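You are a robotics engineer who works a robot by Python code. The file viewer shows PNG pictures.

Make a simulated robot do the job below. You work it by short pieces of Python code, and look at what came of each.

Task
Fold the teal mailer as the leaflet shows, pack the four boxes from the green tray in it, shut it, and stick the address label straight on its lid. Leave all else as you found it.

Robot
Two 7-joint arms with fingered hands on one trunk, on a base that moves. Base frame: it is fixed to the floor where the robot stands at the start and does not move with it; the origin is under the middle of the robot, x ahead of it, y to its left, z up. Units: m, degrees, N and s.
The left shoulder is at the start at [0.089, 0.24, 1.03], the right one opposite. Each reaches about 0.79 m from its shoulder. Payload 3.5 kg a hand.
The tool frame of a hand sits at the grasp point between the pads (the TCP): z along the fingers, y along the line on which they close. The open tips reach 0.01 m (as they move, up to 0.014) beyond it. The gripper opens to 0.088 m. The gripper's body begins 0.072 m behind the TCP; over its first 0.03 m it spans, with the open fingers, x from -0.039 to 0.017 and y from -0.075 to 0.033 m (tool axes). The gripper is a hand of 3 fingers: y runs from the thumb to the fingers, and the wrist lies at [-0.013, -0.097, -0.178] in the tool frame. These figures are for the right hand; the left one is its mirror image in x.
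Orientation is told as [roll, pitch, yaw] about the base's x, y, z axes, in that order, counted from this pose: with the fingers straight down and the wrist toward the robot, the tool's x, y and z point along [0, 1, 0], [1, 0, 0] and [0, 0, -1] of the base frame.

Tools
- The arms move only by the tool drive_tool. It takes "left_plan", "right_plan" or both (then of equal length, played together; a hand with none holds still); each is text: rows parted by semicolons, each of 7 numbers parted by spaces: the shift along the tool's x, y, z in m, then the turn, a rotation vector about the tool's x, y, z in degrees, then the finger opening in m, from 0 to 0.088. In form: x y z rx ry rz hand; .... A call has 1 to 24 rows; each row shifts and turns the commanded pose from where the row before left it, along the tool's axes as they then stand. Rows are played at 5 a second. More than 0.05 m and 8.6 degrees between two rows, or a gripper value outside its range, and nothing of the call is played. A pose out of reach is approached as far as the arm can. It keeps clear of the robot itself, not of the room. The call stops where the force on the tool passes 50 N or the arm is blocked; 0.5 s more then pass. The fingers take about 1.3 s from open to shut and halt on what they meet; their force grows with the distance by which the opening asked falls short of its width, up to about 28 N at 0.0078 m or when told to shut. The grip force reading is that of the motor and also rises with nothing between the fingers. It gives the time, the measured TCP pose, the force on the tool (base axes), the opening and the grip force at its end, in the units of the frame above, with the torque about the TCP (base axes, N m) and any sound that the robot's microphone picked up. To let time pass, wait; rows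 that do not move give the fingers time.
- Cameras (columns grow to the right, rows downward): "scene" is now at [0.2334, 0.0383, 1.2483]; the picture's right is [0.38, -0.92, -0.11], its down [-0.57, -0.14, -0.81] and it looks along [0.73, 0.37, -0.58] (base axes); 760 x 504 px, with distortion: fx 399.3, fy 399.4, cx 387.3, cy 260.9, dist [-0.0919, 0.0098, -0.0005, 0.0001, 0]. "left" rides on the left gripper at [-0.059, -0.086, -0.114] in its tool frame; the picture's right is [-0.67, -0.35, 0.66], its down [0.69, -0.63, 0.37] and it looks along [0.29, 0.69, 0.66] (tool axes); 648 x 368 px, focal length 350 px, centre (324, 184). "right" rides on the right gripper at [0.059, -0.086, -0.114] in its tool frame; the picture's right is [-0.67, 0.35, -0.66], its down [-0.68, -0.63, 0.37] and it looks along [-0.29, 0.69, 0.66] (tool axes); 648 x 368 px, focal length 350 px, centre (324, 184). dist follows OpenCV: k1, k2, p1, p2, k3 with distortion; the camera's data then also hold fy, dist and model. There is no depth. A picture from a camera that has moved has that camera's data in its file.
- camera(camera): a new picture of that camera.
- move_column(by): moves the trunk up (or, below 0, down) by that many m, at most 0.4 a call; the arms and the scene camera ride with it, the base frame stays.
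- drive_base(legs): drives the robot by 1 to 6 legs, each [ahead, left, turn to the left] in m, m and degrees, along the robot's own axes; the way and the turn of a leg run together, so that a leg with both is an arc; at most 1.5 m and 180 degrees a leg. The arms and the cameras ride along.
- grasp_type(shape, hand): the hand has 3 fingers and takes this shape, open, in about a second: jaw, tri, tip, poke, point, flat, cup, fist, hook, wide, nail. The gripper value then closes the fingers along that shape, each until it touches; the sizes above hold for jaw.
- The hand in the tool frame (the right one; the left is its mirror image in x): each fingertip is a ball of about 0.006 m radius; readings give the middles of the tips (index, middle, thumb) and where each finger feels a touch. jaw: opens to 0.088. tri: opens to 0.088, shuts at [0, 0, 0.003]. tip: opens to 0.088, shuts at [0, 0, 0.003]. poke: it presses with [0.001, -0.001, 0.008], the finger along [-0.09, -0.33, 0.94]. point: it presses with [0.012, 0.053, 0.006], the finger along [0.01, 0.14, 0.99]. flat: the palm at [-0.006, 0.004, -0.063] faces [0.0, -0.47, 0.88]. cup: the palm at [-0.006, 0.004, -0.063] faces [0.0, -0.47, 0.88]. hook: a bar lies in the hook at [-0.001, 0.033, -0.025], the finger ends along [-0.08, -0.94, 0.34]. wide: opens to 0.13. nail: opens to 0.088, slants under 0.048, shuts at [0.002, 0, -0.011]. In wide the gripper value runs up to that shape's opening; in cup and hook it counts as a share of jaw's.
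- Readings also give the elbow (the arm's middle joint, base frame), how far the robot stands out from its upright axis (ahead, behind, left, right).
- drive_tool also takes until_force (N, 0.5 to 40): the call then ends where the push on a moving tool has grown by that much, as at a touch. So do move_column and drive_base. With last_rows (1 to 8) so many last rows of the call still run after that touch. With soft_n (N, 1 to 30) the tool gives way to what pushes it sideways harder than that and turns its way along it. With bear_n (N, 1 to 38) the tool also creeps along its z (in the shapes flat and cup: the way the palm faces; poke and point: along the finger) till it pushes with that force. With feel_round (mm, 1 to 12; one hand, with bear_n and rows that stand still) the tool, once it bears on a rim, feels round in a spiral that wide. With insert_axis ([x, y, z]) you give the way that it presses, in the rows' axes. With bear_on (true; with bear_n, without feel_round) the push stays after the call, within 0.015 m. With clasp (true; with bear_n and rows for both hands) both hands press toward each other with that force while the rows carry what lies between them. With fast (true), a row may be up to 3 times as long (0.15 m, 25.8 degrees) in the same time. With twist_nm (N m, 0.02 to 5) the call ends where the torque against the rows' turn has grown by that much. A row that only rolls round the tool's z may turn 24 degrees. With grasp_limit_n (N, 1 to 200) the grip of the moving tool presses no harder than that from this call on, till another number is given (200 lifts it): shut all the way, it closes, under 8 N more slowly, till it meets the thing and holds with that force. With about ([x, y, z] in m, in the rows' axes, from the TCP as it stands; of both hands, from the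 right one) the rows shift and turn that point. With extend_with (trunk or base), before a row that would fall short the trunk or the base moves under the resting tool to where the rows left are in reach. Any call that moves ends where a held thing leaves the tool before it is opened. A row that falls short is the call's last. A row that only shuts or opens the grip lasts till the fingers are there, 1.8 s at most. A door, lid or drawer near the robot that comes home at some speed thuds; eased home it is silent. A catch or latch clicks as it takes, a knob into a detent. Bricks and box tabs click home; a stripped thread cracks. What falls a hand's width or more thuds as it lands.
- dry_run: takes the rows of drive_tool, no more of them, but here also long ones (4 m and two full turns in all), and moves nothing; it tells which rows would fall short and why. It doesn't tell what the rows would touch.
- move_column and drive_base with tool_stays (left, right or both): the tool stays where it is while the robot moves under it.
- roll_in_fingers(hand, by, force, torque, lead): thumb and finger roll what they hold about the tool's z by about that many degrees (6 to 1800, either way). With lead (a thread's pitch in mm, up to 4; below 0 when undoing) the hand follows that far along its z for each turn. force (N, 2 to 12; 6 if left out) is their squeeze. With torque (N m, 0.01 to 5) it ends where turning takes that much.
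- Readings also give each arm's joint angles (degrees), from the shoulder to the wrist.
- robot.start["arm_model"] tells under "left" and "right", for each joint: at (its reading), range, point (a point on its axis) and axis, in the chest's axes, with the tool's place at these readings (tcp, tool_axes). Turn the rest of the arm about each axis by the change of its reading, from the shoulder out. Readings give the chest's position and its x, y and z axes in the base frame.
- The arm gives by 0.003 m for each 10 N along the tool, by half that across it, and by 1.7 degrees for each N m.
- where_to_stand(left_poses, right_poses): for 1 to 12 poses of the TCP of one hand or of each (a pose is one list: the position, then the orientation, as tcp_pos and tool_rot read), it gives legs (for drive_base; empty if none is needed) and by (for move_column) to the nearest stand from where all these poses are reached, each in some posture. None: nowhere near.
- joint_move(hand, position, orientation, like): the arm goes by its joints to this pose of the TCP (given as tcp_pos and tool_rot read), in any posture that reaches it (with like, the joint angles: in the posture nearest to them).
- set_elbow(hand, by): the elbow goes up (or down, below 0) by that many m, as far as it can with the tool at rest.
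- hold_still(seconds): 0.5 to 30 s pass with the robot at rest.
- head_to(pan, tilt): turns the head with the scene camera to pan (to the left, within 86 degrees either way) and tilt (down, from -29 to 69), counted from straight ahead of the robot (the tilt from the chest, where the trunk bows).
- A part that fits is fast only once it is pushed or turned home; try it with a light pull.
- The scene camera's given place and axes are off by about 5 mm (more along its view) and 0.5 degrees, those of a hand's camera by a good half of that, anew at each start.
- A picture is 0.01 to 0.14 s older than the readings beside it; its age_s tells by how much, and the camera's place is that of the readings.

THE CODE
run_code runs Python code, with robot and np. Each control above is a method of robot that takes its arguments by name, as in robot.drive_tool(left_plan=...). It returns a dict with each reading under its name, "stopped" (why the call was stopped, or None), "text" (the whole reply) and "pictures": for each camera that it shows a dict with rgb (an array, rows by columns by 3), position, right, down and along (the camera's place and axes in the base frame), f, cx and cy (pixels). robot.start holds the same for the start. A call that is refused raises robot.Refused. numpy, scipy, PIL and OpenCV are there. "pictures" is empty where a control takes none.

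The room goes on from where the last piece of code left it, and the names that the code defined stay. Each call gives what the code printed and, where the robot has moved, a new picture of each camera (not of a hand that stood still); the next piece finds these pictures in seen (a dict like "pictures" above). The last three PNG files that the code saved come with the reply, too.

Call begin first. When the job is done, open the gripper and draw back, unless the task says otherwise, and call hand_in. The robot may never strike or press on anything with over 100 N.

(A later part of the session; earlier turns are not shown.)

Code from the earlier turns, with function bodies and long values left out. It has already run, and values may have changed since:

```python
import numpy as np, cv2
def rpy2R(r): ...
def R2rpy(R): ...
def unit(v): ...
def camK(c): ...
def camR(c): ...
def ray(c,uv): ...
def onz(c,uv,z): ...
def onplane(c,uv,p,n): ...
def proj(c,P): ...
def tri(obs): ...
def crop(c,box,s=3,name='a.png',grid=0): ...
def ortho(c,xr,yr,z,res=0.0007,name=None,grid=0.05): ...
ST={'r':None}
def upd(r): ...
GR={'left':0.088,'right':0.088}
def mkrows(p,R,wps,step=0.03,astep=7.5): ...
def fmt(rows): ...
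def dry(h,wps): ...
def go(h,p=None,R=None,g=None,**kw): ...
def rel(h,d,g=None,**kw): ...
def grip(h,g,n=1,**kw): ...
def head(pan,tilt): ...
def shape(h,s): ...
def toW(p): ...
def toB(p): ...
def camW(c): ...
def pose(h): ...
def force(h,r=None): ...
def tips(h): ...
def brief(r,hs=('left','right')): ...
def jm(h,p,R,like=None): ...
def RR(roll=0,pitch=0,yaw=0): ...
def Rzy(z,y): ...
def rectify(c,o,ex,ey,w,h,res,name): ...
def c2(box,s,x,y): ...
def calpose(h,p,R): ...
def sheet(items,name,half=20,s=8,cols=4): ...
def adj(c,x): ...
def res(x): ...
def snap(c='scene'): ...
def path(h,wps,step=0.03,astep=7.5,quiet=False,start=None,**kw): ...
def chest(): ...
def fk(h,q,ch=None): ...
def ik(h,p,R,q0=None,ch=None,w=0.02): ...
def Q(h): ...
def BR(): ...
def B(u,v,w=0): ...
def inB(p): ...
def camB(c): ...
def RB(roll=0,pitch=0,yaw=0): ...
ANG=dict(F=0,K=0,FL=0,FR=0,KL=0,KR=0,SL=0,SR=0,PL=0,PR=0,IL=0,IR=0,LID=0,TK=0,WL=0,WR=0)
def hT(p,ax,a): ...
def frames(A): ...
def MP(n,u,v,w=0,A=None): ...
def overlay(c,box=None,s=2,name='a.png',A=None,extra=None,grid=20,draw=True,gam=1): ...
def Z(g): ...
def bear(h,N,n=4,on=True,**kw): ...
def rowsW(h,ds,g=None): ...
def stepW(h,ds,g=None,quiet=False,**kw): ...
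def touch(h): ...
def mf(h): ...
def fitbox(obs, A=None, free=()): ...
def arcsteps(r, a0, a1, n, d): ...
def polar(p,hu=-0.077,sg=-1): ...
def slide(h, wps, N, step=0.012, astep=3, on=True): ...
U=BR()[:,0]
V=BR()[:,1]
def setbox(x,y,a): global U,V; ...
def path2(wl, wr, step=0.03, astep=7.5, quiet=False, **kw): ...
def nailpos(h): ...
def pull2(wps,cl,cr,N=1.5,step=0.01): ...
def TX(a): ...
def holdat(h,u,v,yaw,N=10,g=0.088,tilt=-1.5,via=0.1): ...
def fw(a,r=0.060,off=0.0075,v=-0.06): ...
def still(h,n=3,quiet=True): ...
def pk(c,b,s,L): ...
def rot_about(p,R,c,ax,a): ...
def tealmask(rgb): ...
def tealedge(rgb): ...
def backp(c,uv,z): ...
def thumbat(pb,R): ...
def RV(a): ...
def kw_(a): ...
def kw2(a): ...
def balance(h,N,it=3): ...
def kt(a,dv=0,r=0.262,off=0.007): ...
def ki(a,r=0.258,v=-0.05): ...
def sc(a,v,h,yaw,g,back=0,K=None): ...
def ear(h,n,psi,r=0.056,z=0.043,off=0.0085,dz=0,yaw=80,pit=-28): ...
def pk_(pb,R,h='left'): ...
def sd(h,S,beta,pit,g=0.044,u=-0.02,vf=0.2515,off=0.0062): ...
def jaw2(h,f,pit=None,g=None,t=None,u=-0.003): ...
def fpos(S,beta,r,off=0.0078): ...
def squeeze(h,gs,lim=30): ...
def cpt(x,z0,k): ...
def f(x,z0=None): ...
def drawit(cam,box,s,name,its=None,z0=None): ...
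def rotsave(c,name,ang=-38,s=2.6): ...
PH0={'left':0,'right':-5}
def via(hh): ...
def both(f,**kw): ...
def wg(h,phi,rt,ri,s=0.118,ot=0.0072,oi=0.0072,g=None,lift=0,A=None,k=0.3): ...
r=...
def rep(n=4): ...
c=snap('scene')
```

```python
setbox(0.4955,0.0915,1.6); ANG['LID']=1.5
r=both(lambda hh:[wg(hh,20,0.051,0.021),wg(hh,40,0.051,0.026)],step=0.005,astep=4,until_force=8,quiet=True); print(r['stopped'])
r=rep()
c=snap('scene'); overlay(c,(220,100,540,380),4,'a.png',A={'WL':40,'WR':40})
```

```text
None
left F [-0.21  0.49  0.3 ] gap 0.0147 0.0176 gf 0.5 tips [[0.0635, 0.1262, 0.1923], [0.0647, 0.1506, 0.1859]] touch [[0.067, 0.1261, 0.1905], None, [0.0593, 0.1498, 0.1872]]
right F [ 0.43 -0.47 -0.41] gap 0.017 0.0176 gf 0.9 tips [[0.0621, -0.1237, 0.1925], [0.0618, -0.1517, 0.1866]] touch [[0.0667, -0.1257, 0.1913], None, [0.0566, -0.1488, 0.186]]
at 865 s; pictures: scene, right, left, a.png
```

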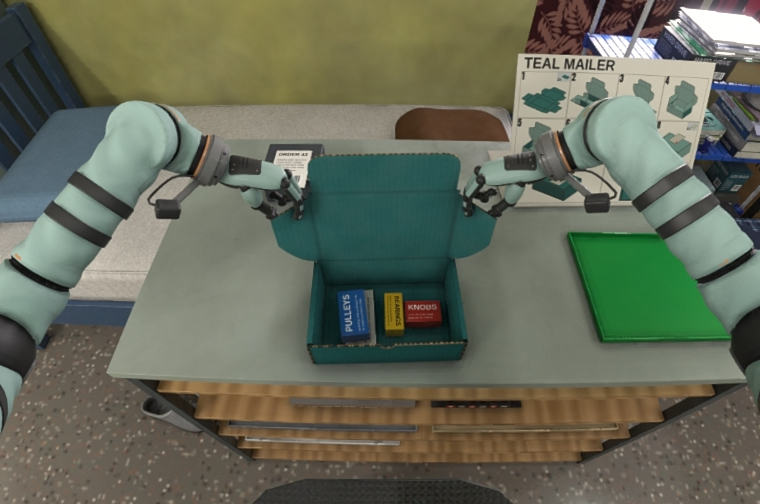

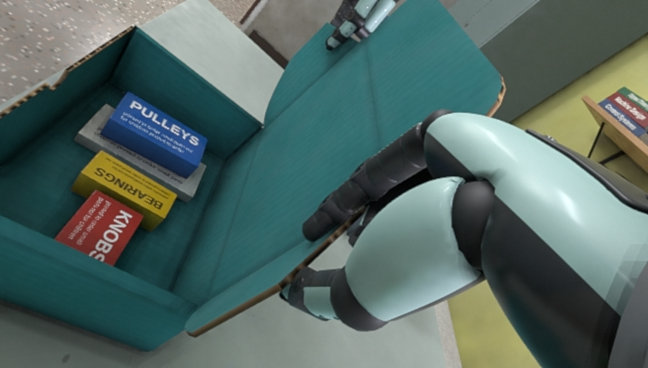

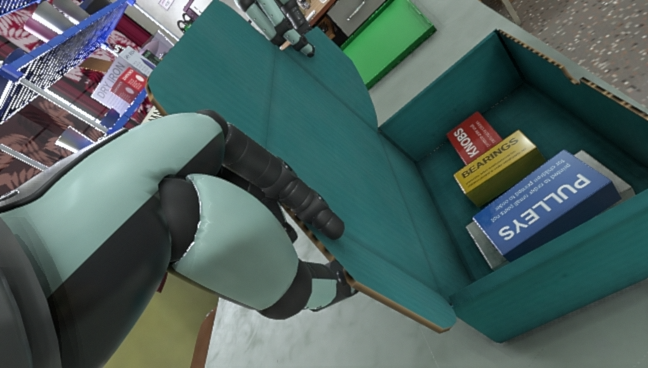

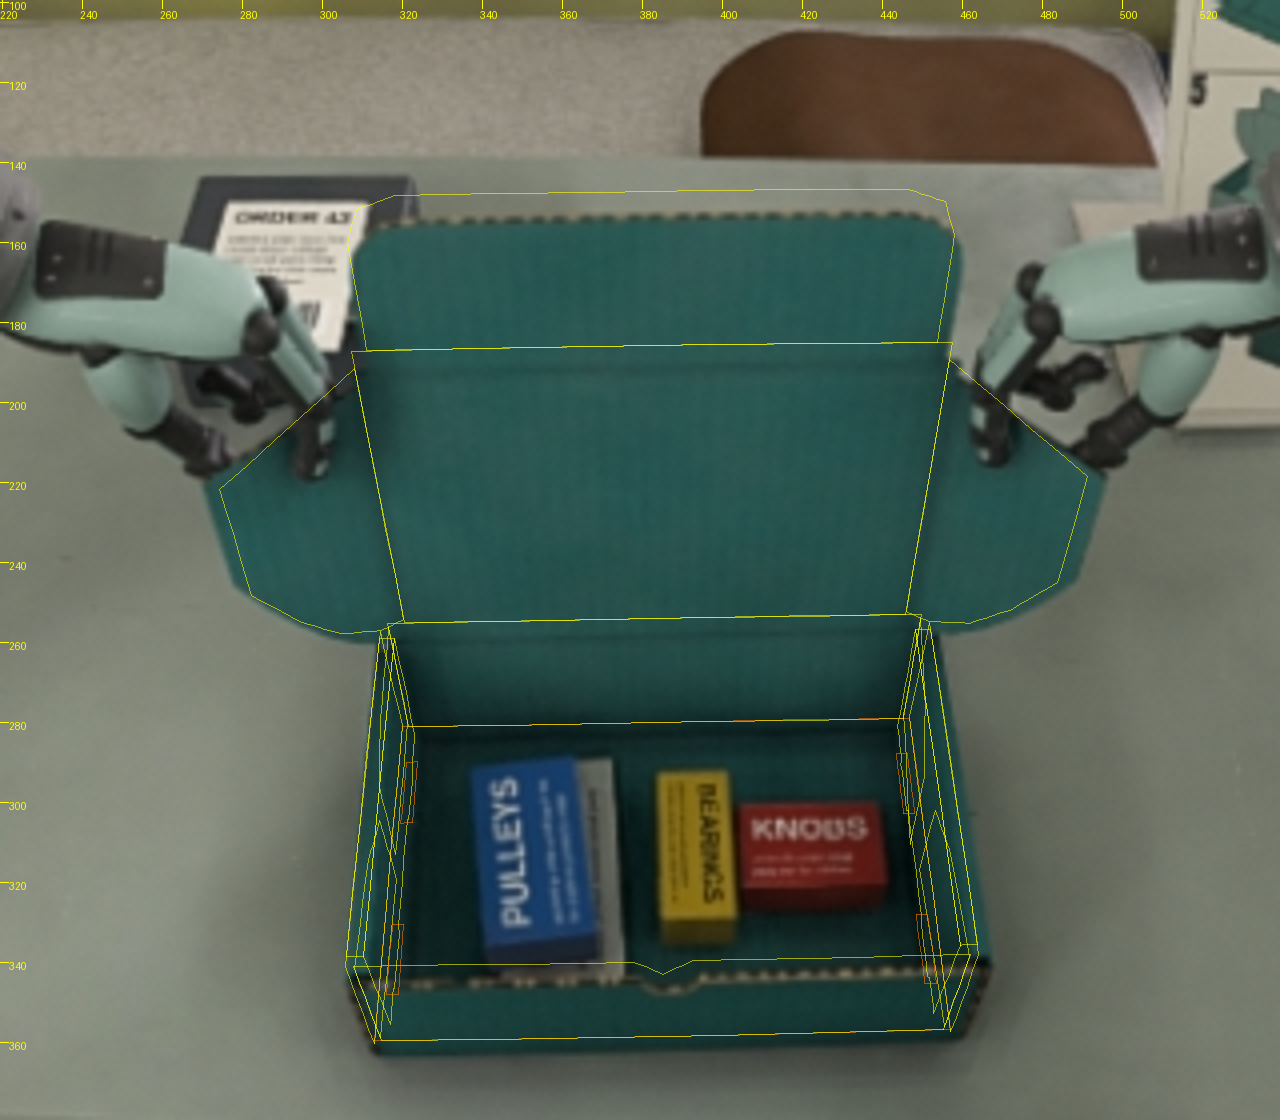

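```python
setbox(0.4905,0.0900,1.8); ANG['LID']=2.5
r=both(lambda hh:[wg(hh,45,0.050,0.027,0.117,g=0.011),wg(hh,60,0.050,0.033,0.115,g=0.004),wg(hh,75,0.049,0.037,0.113,g=0.0)],step=0.004,astep=4,until_force=10,quiet=True); print(r['stopped'])
r=rep()
c=snap('scene'); overlay(c,(220,100,540,380),4,'a.png',A={'WL':75,'WR':75})
```

```text
t=867.7 stop=stopped in row 9 (left hand): the force on the tool changed by as much as was asked; the commanded pose now lies on the row's line, as far along as the tool got
 L p=[0.5325 0.2191 1.0091] rot=[ -1.5 -11.4 -67. ] F=[-0.1  4.2  0.2] T=[-0.2   0.04 -0.02] gap=0.0057 gf=18.1
 R p=[ 0.5436 -0.0364  1.0107] rot=[  1.8 -11.1  68.6] F=[-0.6 -3.8 -0.2] T=[ 0.09 -0.   -0.01] gap=0.0057 gf=18.3
  left_touch: [[0.0006, -0.0053, 0.0007], [0.0061, 0.0208, -0.0217], [0.0024, -0.0103, -0.0146]]
  right_touch: [[-0.0014, -0.0049, 0.0012], [-0.0069, 0.0216, -0.0218], [-0.0043, -0.0029, -0.0032]]
  left joints allow a turn about the tool's z of: [230.0, -110.0]
  right joints allow a turn about the tool's z of: [110.0, -230.0]
  stopped in row 9 (left hand): the force on the tool changed by as much as was asked; the commanded pose now lies on the row's line, as far along as the tool got
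stopped in row 9 (left hand): the force on the tool changed by as much as was asked; the commanded pose now lies on the row's line, as far along as the tool got
left F [0.34 4.3  0.14] gap 0.0057 0.0 gf 18.5 tips [[0.0417, 0.1302, 0.1898], [0.0537, 0.1331, 0.1896]] touch [[0.045, 0.1329, 0.1866], [0.058, 0.1159, 0.2146], [0.0439, 0.1415, 0.2018]]
right F [-0.29 -3.87 -0.47] gap 0.0057 0.0 gf 18.2 tips [[0.045, -0.1303, 0.1922], [0.057, -0.1335, 0.1902]] touch [[0.0485, -0.1324, 0.1888], [0.0621, -0.1165, 0.2158], [0.0518, -0.1317, 0.1924]]
at 869 s; pictures: scene, right, left, a.png
```

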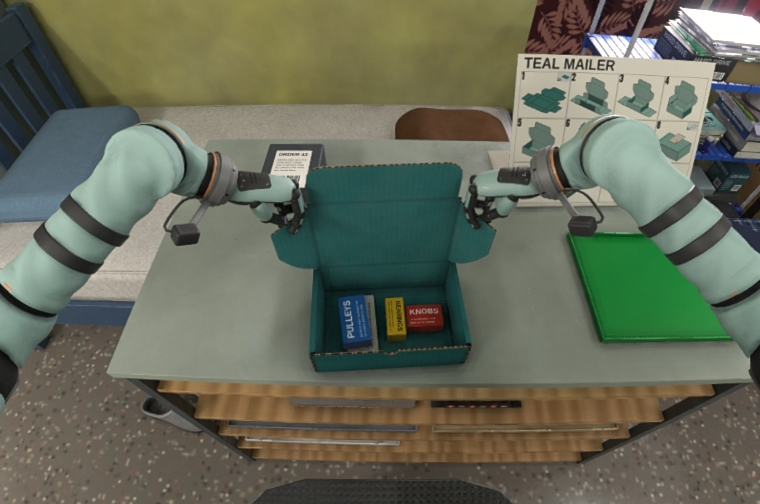

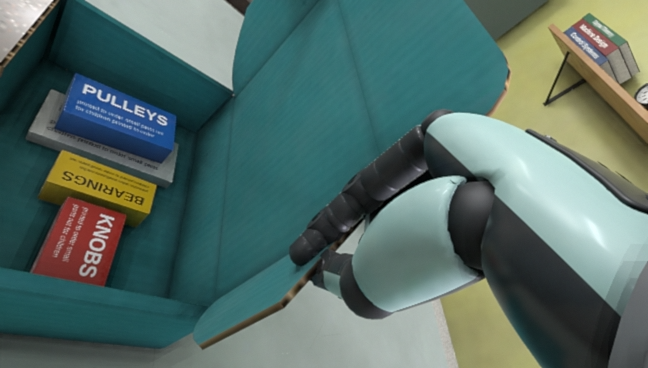

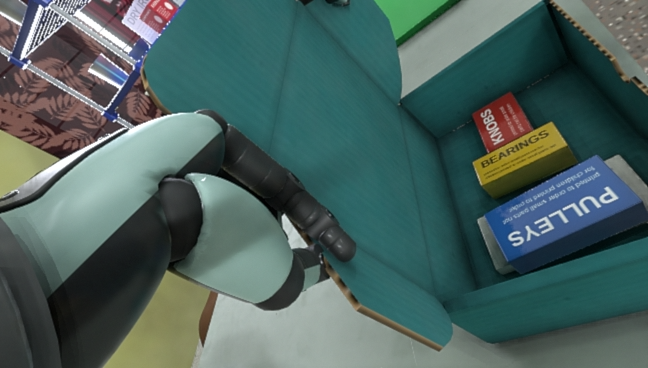

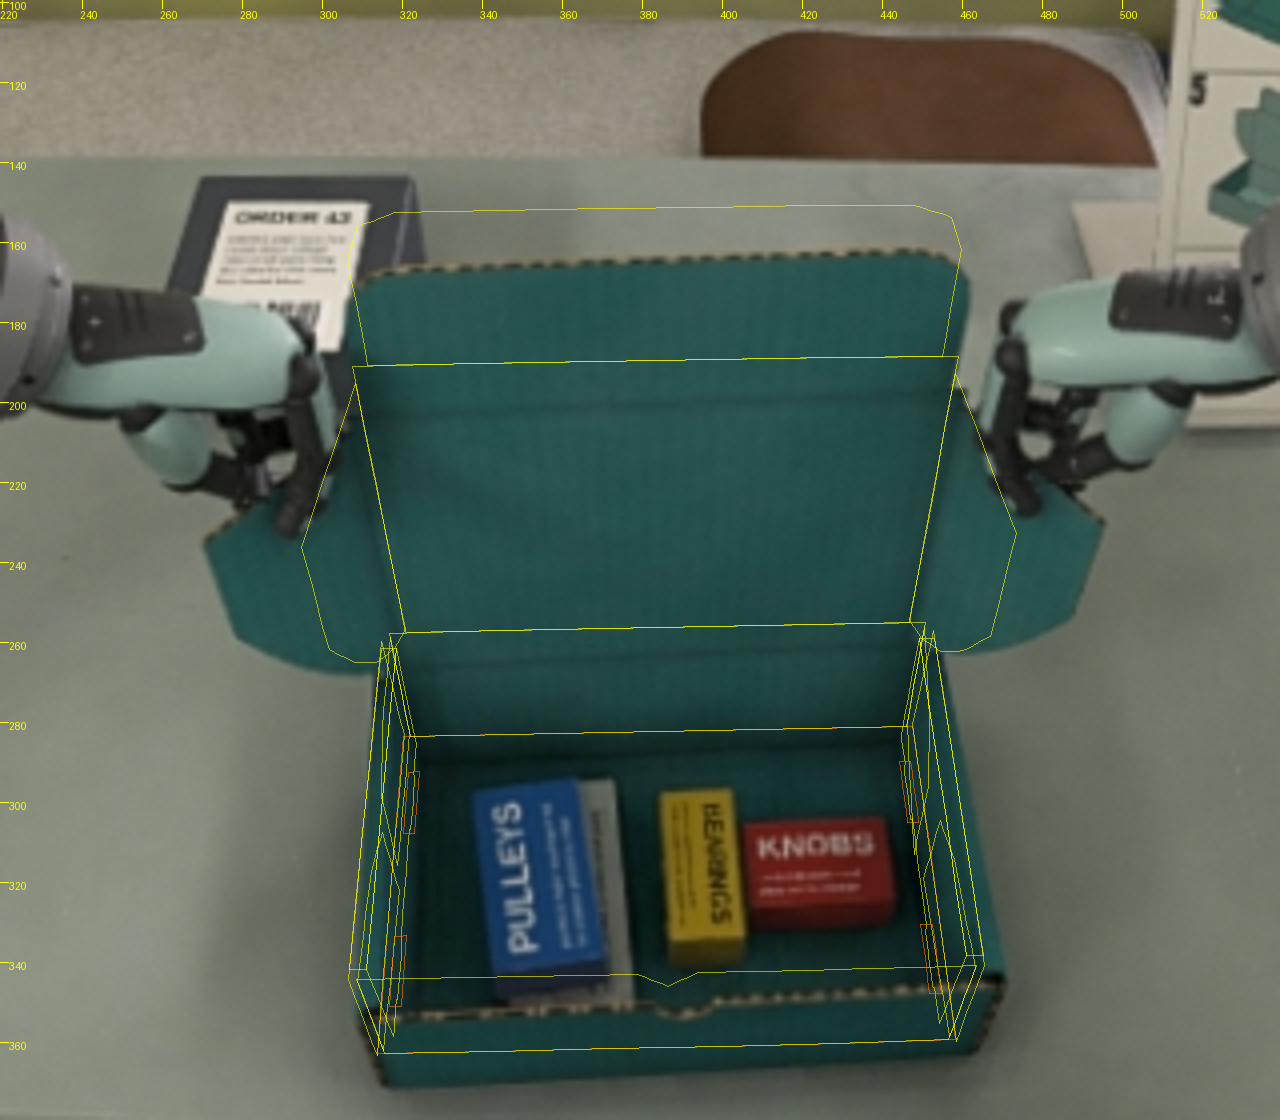

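```python
ANG.update(WL=38,WR=38,LID=3); setbox(0.48,0.088,2.7)
fitbox(pk(c,(220,100),4,[('B',-0.077,0.1175,381,1089),('B',-0.077,-0.1175,980,1054),('SL',-0.078,0.189,356,1018),('SR',-0.078,-0.189,1007,980),('WL',0.27,0.169,204,543),('WR',0.27,-0.169,1104,521),('TK',0.364,0.084,405,267),('TK',0.364,-0.084,915,250),('WR',0.213,-0.169,1075,612),('WL',0.213,0.169,236,636)]),free=('LID','WL','WR'))
overlay(c,(220,100,540,380),4,'a.png')
cr=snap('right'); overlay(cr,(0,0,648,368),2,'b.png')
rep(0)
def onwing(h,p):
    n='WL' if h=='left' else 'WR'; sg=1 if h=='left' else -1
    O=MP(n,0.149,sg*0.1075,0); es=(MP(n,0.249,sg*0.1075,0)-O)/0.1; er=(MP(n,0.149,sg*0.2075,0)-O)/0.1; en=(MP(n,0.149,sg*0.1075,0.1)-O)/0.1
    return np.array([(p-O)@es,(p-O)@er,(p-O)@en]).round(4)
for hh in ('left','right'): print([onwing(hh,t) for t in tips(hh)[[0,2]]])
```

```text
box {'c': array([0.4797, 0.0863]), 'a': np.float64(3.732797230603269)} {'LID': 6.0, 'WL': 29.3, 'WR': 38.1} res [ 2.2 -0.2 -1.9  0.3  1.4 -0.2 -0.9  0.5 -0.3 -0.3  0.8 -0.4 -3.6 -0.   2.4 -0.8 -0.4  0.7  0.5  0.1]
left F [0.48 4.29 0.14] gap 0.0057 0.0 gf 18.5 tips [[0.0571, 0.1317, 0.1898], [0.0692, 0.1343, 0.1896]] touch [[0.0605, 0.1343, 0.1866], [0.0729, 0.1169, 0.2146], [0.0596, 0.143, 0.2018]]
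right F [-0.42 -3.85 -0.47] gap 0.0057 0.0 gf 18.2 tips [[0.0516, -0.1288, 0.1922], [0.0636, -0.1323, 0.1902]] touch [[0.055, -0.131, 0.1888], [0.0692, -0.1155, 0.2158], [0.0583, -0.1304, 0.1924]]
[array([0.1178, 0.0315, 0.0066]), array([ 0.1171,  0.0278, -0.0051])]
[array([0.1203, 0.0331, 0.0078]), array([ 0.1179,  0.0286, -0.0037])]
at 869 s; pictures: a.png, b.png
```

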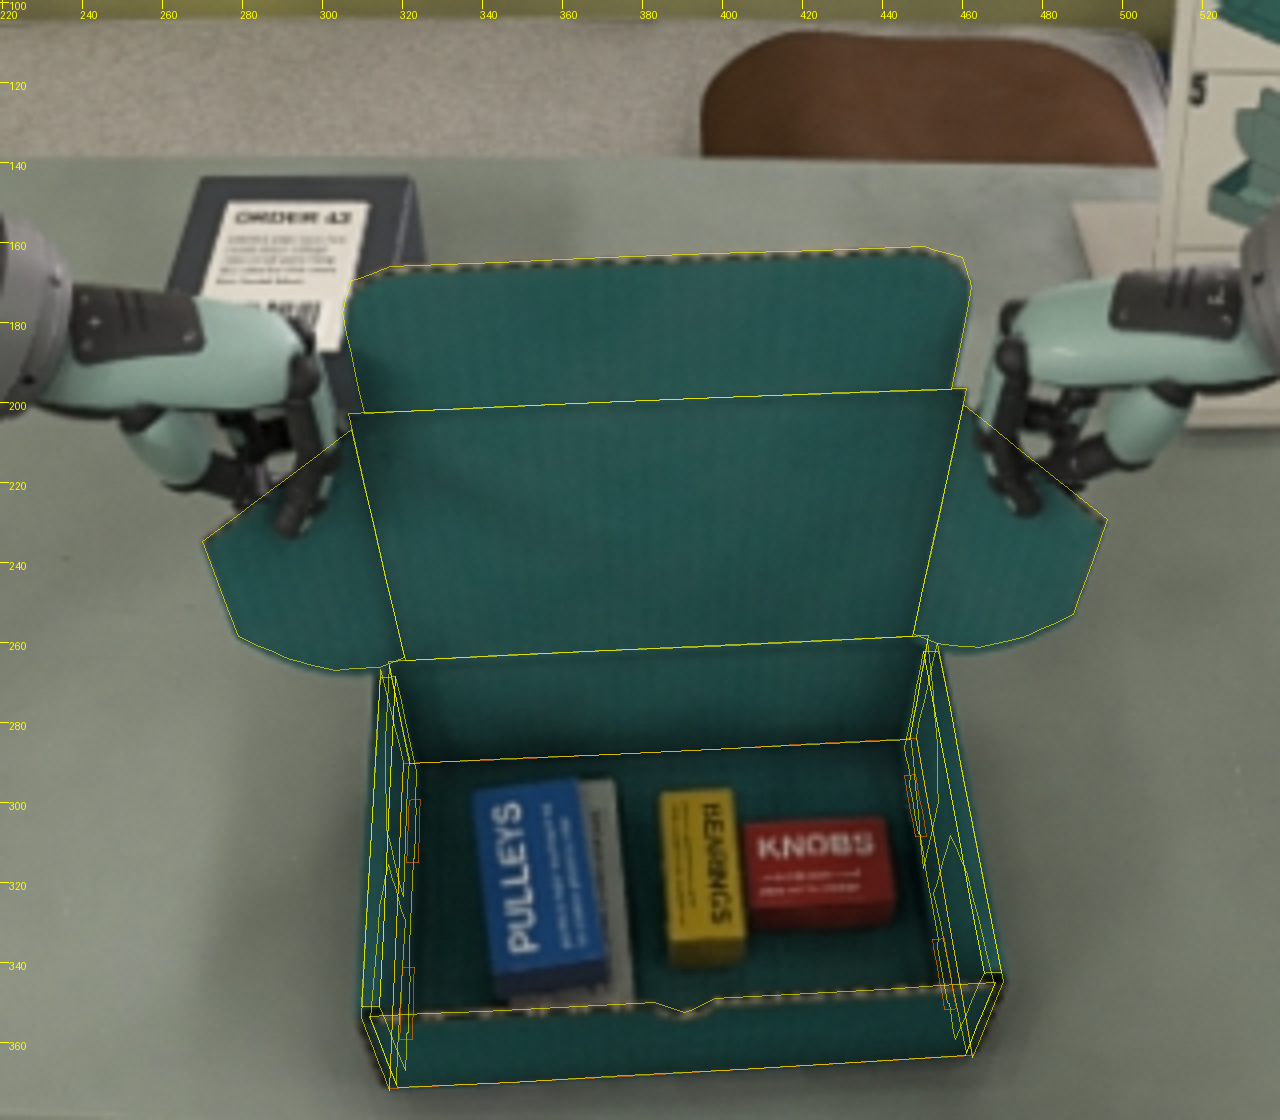

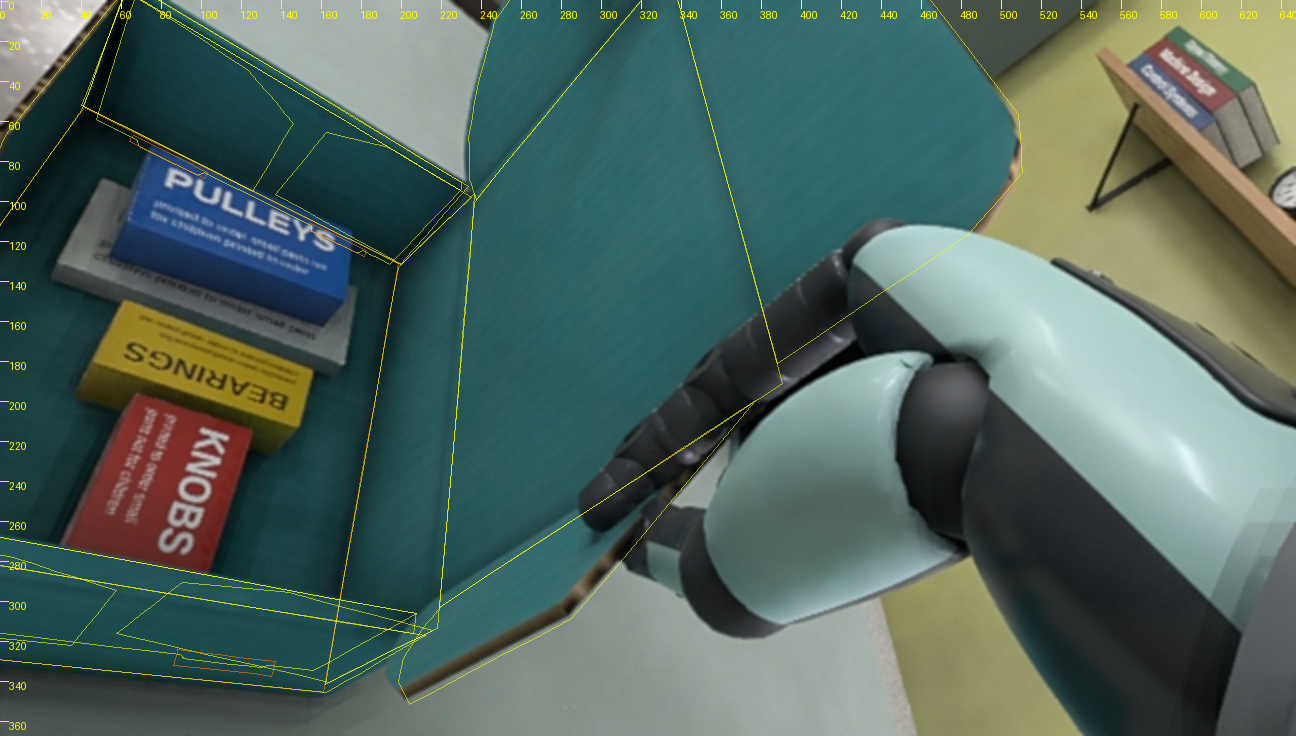

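```python
def wg2(h,phi,rc,a,lead,s=0.113,k=0.3,g=None,A=None):
    n='WL' if h=='left' else 'WR'; sg=1 if h=='left' else -1
    p,R,gg=wg(h,phi+lead,rc+a/2,rc-a/2,s+k*a/2,k=k,A=A)
    C1=MP(n,0.149+s,sg*(0.1075+rc),0,{**(A or {}),n:phi+lead}); C0=MP(n,0.149+s,sg*(0.1075+rc),0,{**(A or {}),n:phi})
    return (p+C0-C1,R,gg if g is None else g)
def phiest(h):
    sg=1 if h=='left' else -1
    t=inB(tips(h)); d=t[2]-t[0]; D=np.hypot(d[0],d[1])
    return np.degrees(np.arctan2(-d[0],sg*d[1])+np.arcsin(min(1,0.0125/D)))
PH={'left':31,'right':37}
r=both(lambda hh:[wg2(hh,PH[hh],0.031,0.015,25,0.117),wg2(hh,PH[hh],0.036,0.033,12,0.115)],step=0.003,astep=3,quiet=True); print(r['stopped'])
r=rep(); print(phiest('left'),phiest('right'))
ANG['LID']=4
r=both(lambda hh:[wg2(hh,42,0.036,0.033,13,0.115),wg2(hh,55,0.036,0.033,13,0.114)],step=0.004,astep=4,quiet=True,until_force=10); print(r['stopped'])
r=rep(); print(phiest('left'),phiest('right'))
c=snap('scene'); overlay(c,(220,100,540,380),4,'a.png',A={'WL':55,'WR':55})
```

```text
None
left F [-0.1   0.4   0.68] gap 0.0238 0.0251 gf 0.9 tips [[0.0645, 0.1237, 0.1938], [0.0575, 0.1556, 0.1842]] touch [[0.0685, 0.1259, 0.1928], None, [0.0541, 0.1531, 0.1853]]
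right F [ 0.3  -0.42  0.51] gap 0.0239 0.0251 gf 0.3 tips [[0.0607, -0.1205, 0.1911], [0.05, -0.1504, 0.1833]] touch [[0.0655, -0.1245, 0.1916], None, [0.0468, -0.1472, 0.1832]]
34.88640896573515 42.733505662641385
None
left F [-0.74  0.39  3.24] gap 0.0241 0.0251 gf 1.2 tips [[0.0643, 0.1143, 0.1906], [0.045, 0.1401, 0.1825]] touch [[0.0661, 0.1179, 0.1912], None, [0.0416, 0.1358, 0.1835]]
right F [-0.5   1.14  2.44] gap 0.0233 0.0251 gf 0.2 tips [[0.0663, -0.1152, 0.1892], [0.0445, -0.1427, 0.1819]] touch [[0.069, -0.1185, 0.1895], None, [0.0411, -0.1405, 0.1842]]
59.55912932119266 59.33291951777063
at 875 s; pictures: scene, right, left, a.png
```

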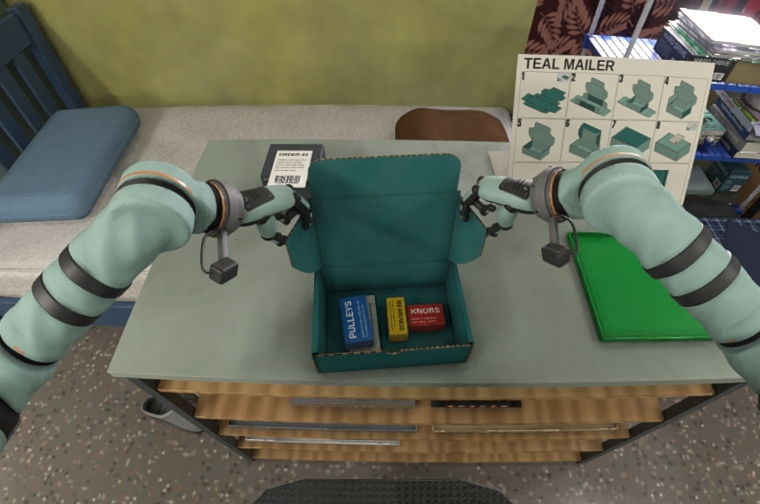

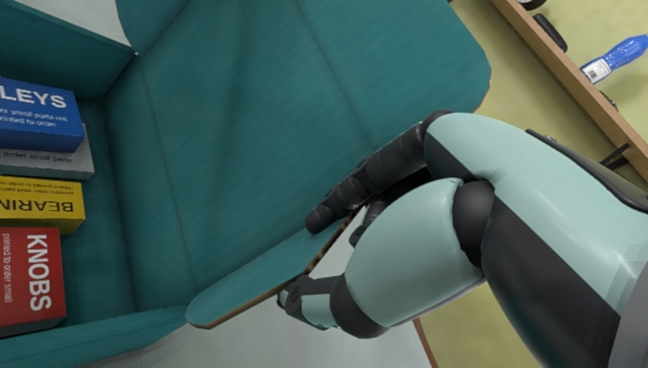

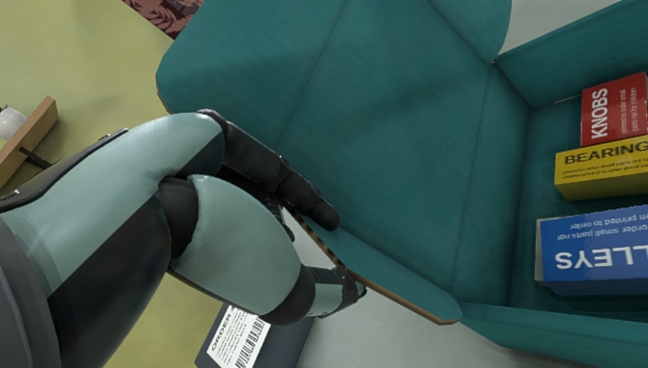

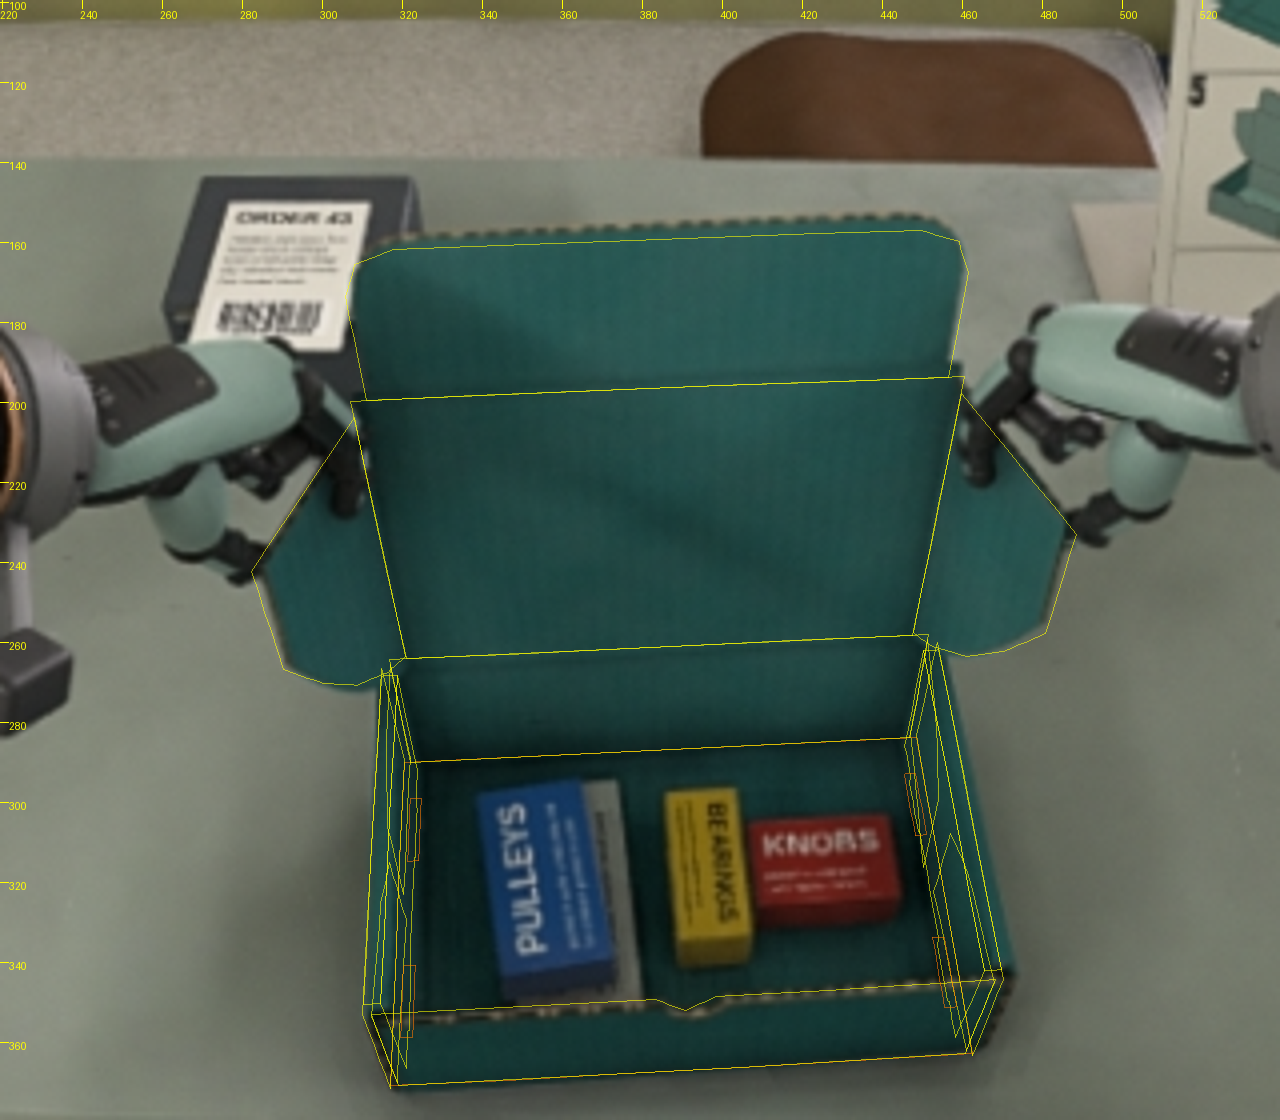

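```python
setbox(0.4795,0.0842,4.3); ANG['LID']=2.5
r=both(lambda hh:[wg2(hh,70,0.035,0.031,11,0.114),wg2(hh,80,0.035,0.030,11,0.114),wg2(hh,90,0.035,0.030,10,0.114)],step=0.004,astep=4,quiet=True,until_force=10); print(r['stopped'])
r=rep(); print(phiest('left'),phiest('right'),Q('left'),Q('right'))
c=snap('scene'); overlay(c,(220,100,540,380),4,'a.png',A={'WL':90,'WR':90})
cl=snap('left'); overlay(cl,(0,0,648,368),2,'b.png',A={'WL':90,'WR':90})
```

```text
None
left F [-0.15 -1.31 -0.13] gap 0.0224 0.0223 gf 0.9 tips [[0.0634, 0.1018, 0.1917], [0.0369, 0.1137, 0.1864]] touch [[0.063, 0.1066, 0.1919], None, [0.037, 0.109, 0.1861]]
right F [-0.35  1.54  0.  ] gap 0.0223 0.0223 gf 0.4 tips [[0.0655, -0.1033, 0.1919], [0.0374, -0.1158, 0.1861]] touch [[0.0657, -0.106, 0.1923], None, [0.037, -0.1111, 0.1858]]
91.28258233751696 90.04446451193411 [  33.    29.   -31.7  123.6   46.6 -105.4   73.2] [ 35.3  35.7 -31.7 120.4  51.5 -93.6  65.3]
at 879 s; pictures: scene, right, left, a.png, b.png
```

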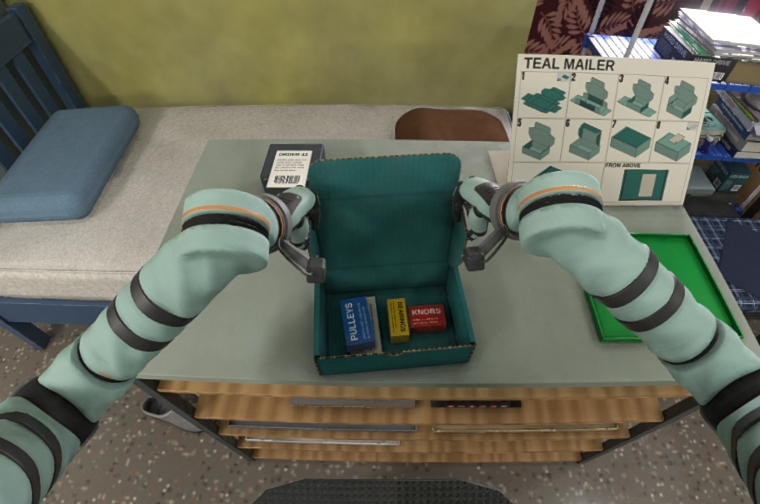

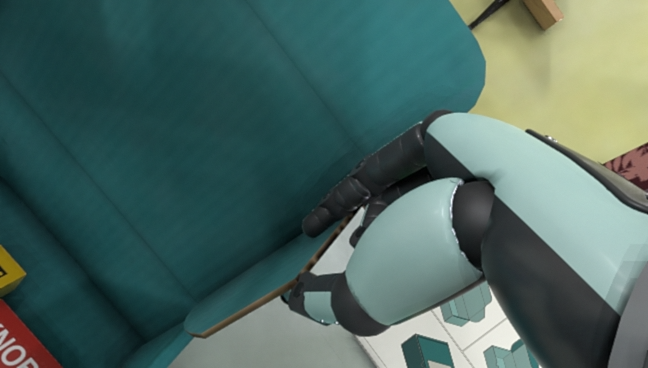

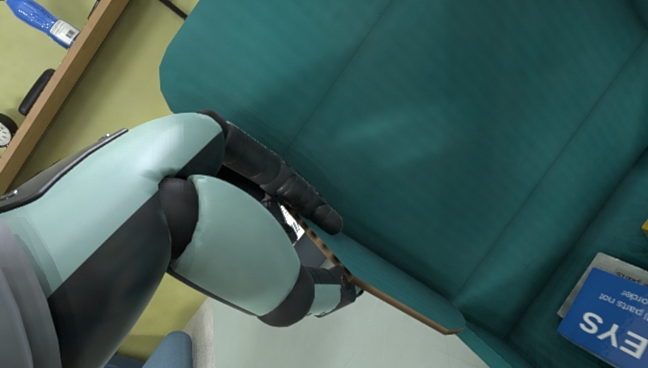

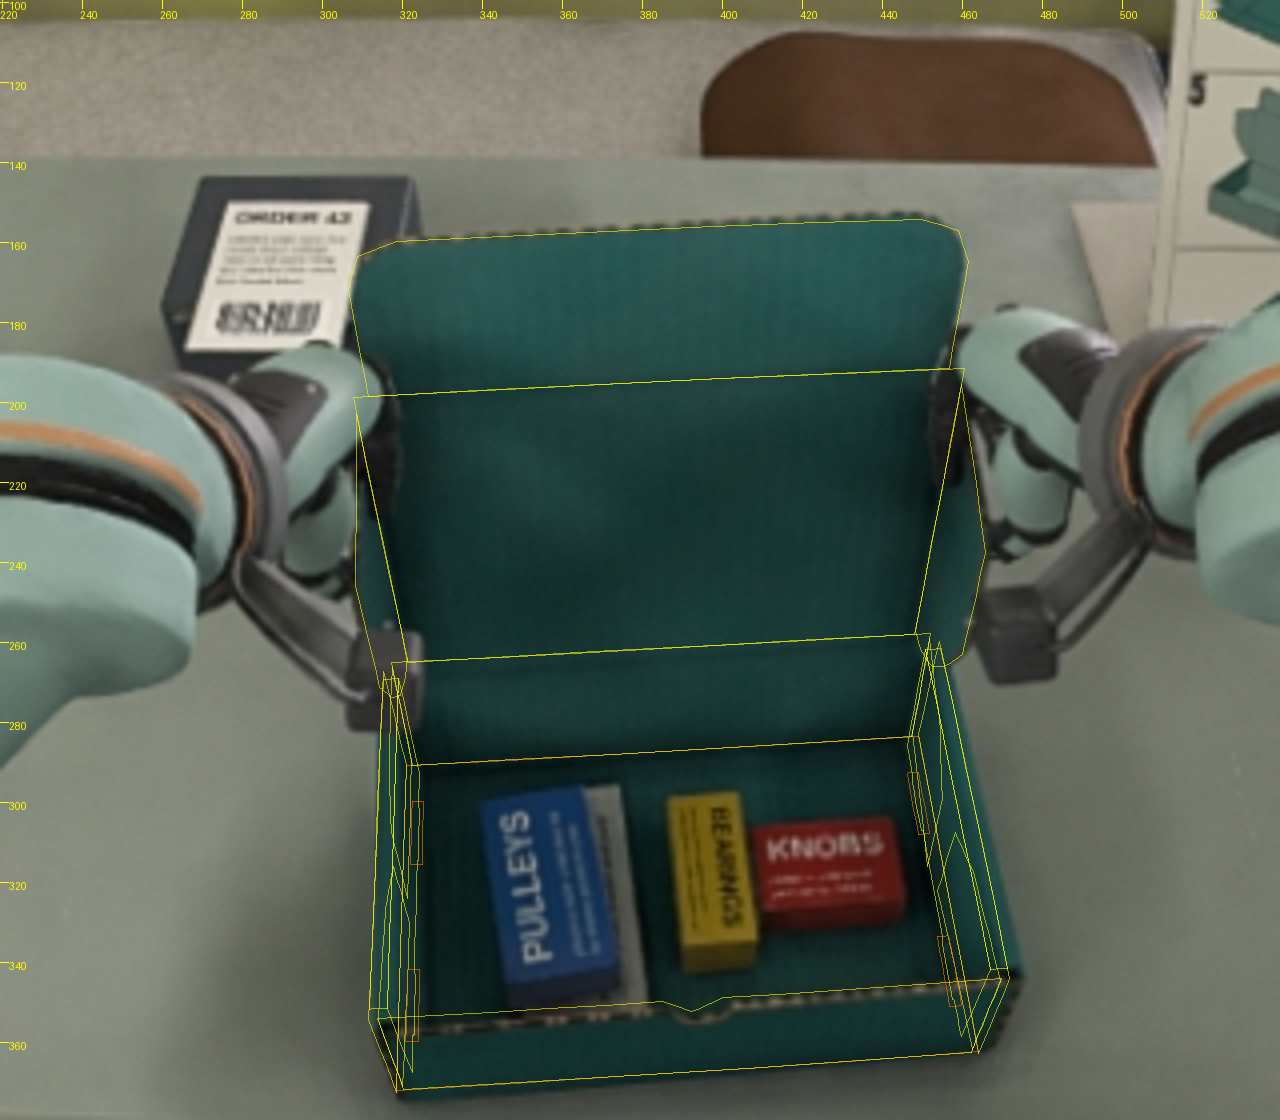

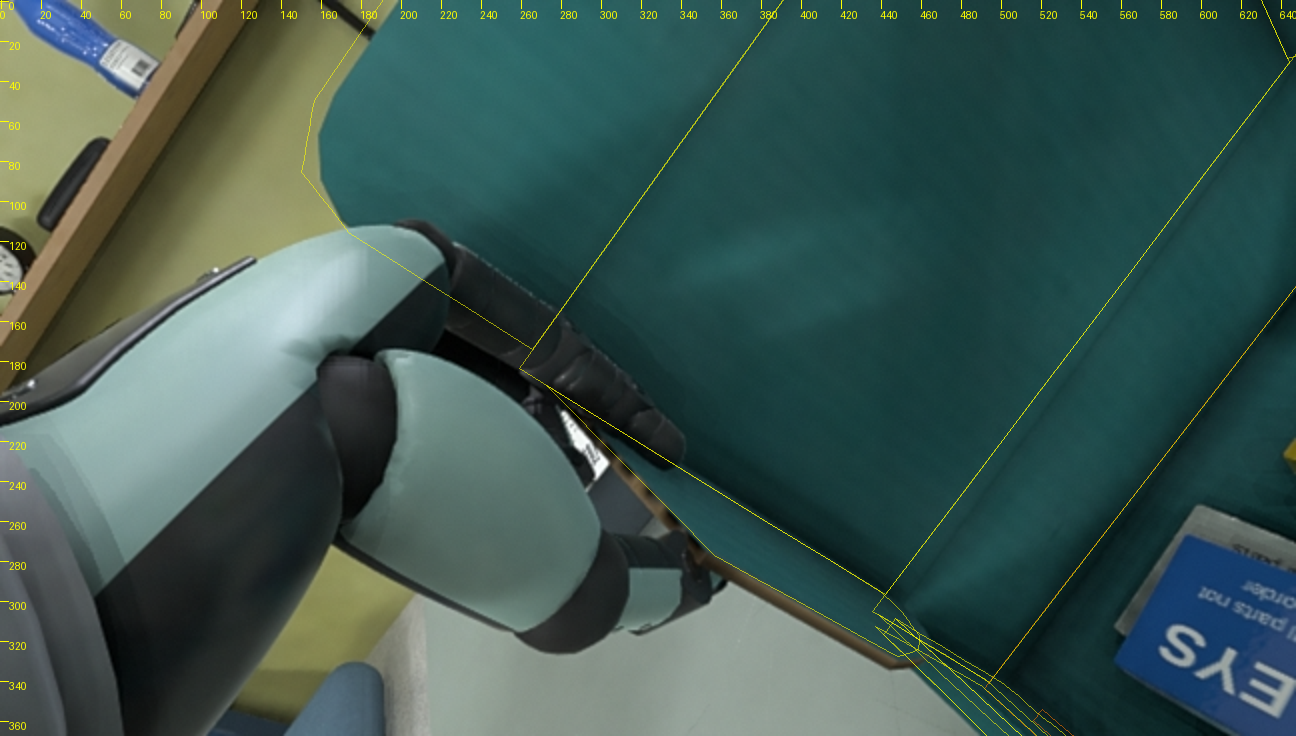

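```python
setbox(0.4787,0.0835,4.9)
def tp(h,T,yaw,pit,g,roll=0):
    sg=1 if h=='left' else -1
    R=RB(0,pit,-sg*yaw)
    return (T-R@np.array([0,-(g/2+0.0066),0.003]),R,g)
TH0={hh:tips(hh)[2] for hh in ('left','right')}
for hh in TH0:
    R=pose(hh)[1]; y=R[:,1]; print(hh,inB(TH0[hh]),np.degrees(np.arctan2(y@V,y@U)),np.degrees(np.arcsin(y[2])))
def tr(hh):
    sg=1 if hh=='left' else -1
    T=B(0.038,sg*0.1138,0.185)
    return [tp(hh,T,30,-12,0.022),tp(hh,T,55,-7,0.02),tp(hh,T,75,-3,0.018),tp(hh,T,88,0,0.016)]
r=both(tr,step=0.005,astep=5,quiet=True,until_force=8); print(r['stopped'])
r=rep()
c=snap('scene'); overlay(c,(220,100,540,380),4,'a.png',A={'WL':90,'WR':90})
```

```text
left [0.0389 0.114  0.1864] -16.274124636279144 13.803204532524054
right [ 0.037  -0.1155  0.1861] 14.925875363720849 13.803204532524054
t=880.2 stop=stopped in row 6 (left hand): the held thing left the tool; the commanded pose is now the measured one
 L p=[0.5216 0.1941 1.0117] rot=[  0.1 -12.2 -24.1] F=[-0.3  0.9  0.5] T=[ 0.04 -0.01 -0.02] gap=0.0175 gf=0.0
 R p=[ 0.5381 -0.0176  1.0111] rot=[  0.2 -12.   34.1] F=[-0.3 -0.7 -0.1] T=[ 0.01 -0.01  0.05] gap=0.0215 gf=0.1
  left_touch: [None, None, [-0.004, -0.0145, 0.0025]]
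  right_touch: [None, None, [0.0048, -0.0146, 0.0026]]
  left joints allow a turn about the tool's z of: [290.0, -80.0]
  right joints allow a turn about the tool's z of: [90.0, -270.0]
  stopped in row 6 (left hand): the held thing left the tool; the commanded pose is now the measured one
stopped in row 6 (left hand): the held thing left the tool; the commanded pose is now the measured one
left F [-0.04  1.35  0.12] gap 0.0144 0.016 gf 6.8 tips [[0.0602, 0.1014, 0.1902], [0.044, 0.1143, 0.1859]] touch [[0.0609, 0.1057, 0.1905], None, [0.0438, 0.11, 0.1869]]
right F [ 0.1  -1.27  0.06] gap 0.018 0.016 gf 0.0 tips [[0.0627, -0.0993, 0.1926], [0.039, -0.1144, 0.1861]] touch [None, None, [0.0395, -0.1085, 0.1866]]
at 883 s; pictures: scene, right, left, a.png
```

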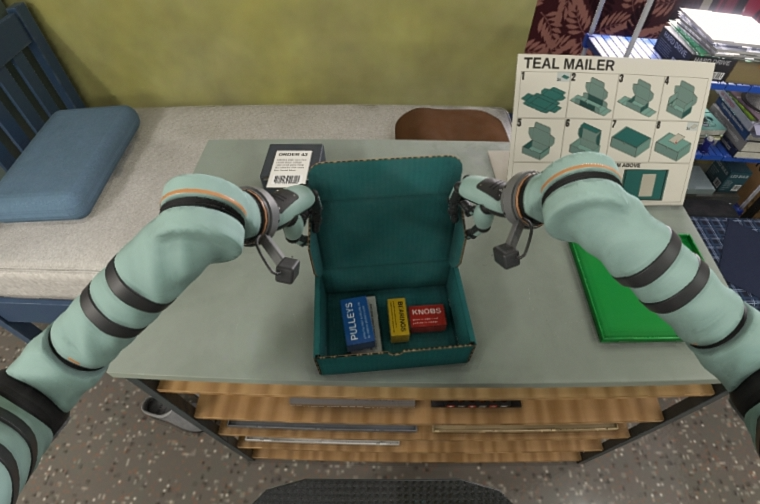

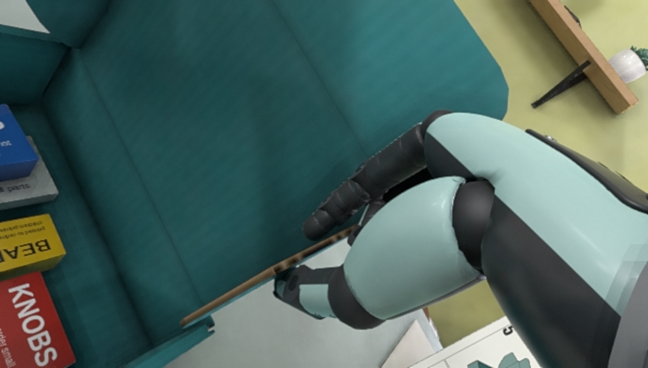

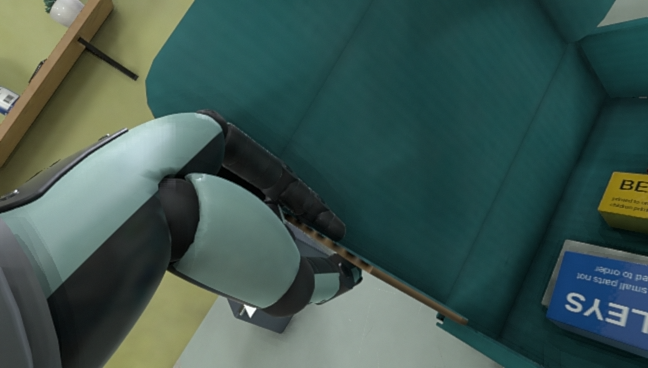

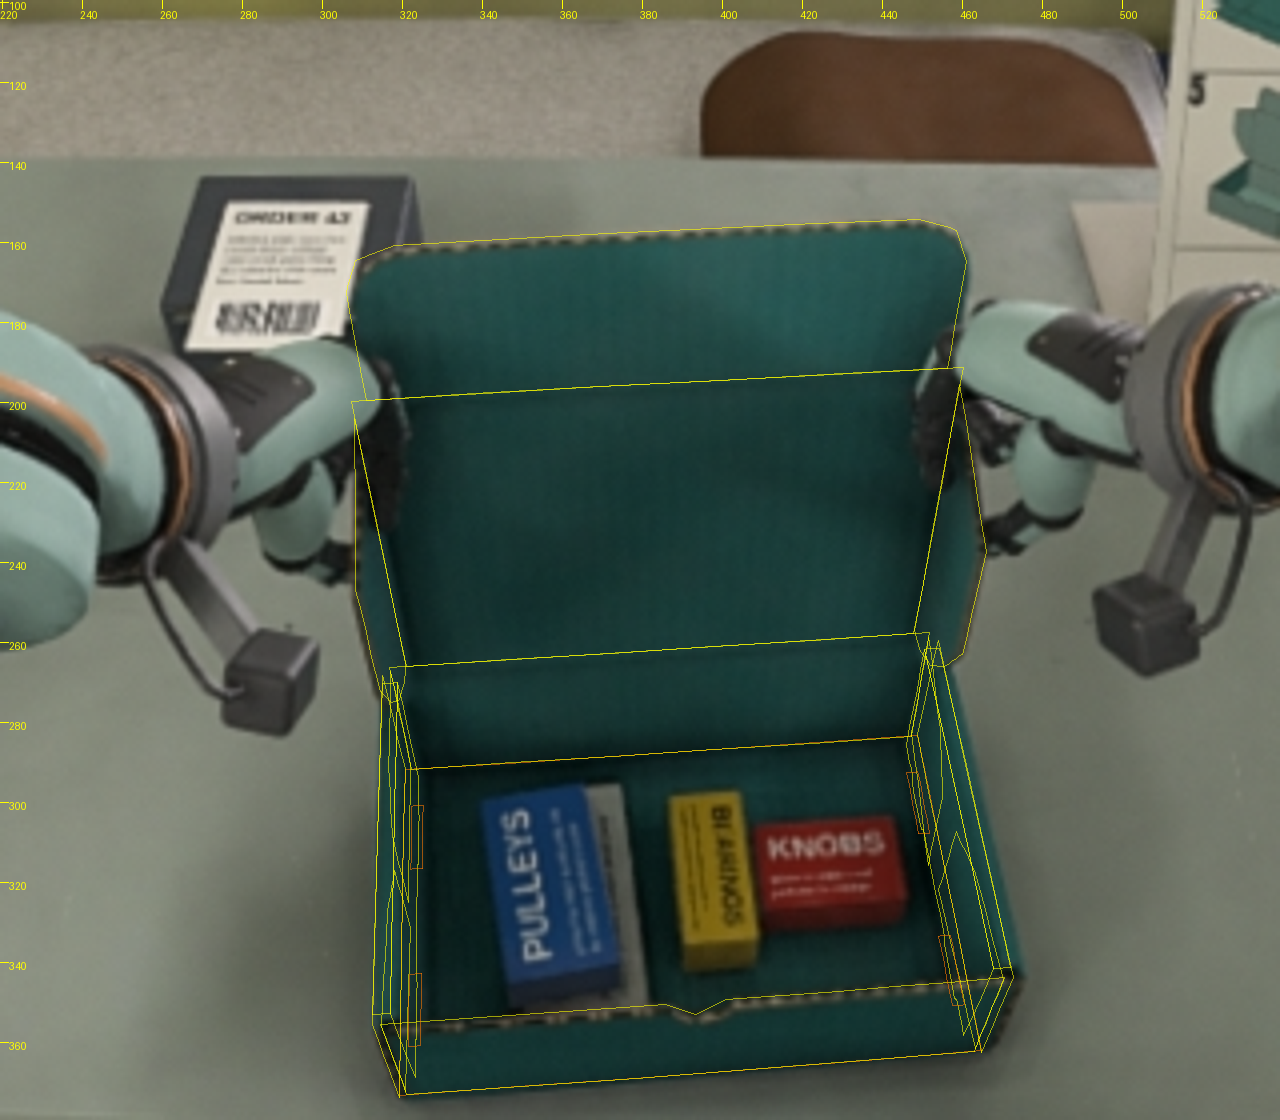

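```python
def tr(hh):
    sg=1 if hh=='left' else -1
    T=B(0.038,sg*0.1138,0.185)
    return [tp(hh,T,45,-9,0.02),tp(hh,T,75,-3,0.02),tp(hh,T,88,0,0.02)]
for i in range(3):
    r=both(tr if i==0 else (lambda hh: tr(hh)[1:]),step=0.005,astep=5,quiet=True,until_force=8); print(r['stopped'])
    if not r['stopped']: break
r=rep()
def tr2(hh):
    sg=1 if hh=='left' else -1
    T=B(0.038,sg*0.1138,0.185)
    return [tp(hh,T,88,0,0.012),tp(hh,T,88,0,0.006),tp(hh,T,88,0,0.0)]
r=both(tr2,step=0.003,quiet=True,grasp_limit_n=10); print(r['stopped'])
r=rep()
c=snap('scene'); overlay(c,(220,100,540,380),4,'a.png',A={'WL':90,'WR':90})
```

```text
None
left F [-0.31  1.45  0.02] gap 0.0219 0.02 gf 0.1 tips [[0.0394, 0.0818, 0.1859], [0.038, 0.115, 0.1869]] touch [None, None, [0.0384, 0.1078, 0.1872]]
right F [ 0.41 -1.23 -0.13] gap 0.021 0.02 gf 0.2 tips [[0.0409, -0.081, 0.186], [0.0403, -0.1133, 0.1866]] touch [None, None, [0.0404, -0.1065, 0.1866]]
None
left F [0.14 1.36 0.2 ] gap 0.0094 0.0 gf 10.0 tips [[0.0352, 0.1038, 0.1859], [0.0356, 0.1138, 0.1858]] touch [[0.0356, 0.1076, 0.1856], None, [0.0348, 0.1099, 0.1855]]
right F [-0.17 -0.89  0.74] gap 0.0082 0.0 gf 10.3 tips [[0.0366, -0.1014, 0.187], [0.0359, -0.1136, 0.1877]] touch [[0.0371, -0.106, 0.1861], None, [0.0371, -0.1092, 0.1875]]
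at 889 s; pictures: scene, right, left, a.png
```

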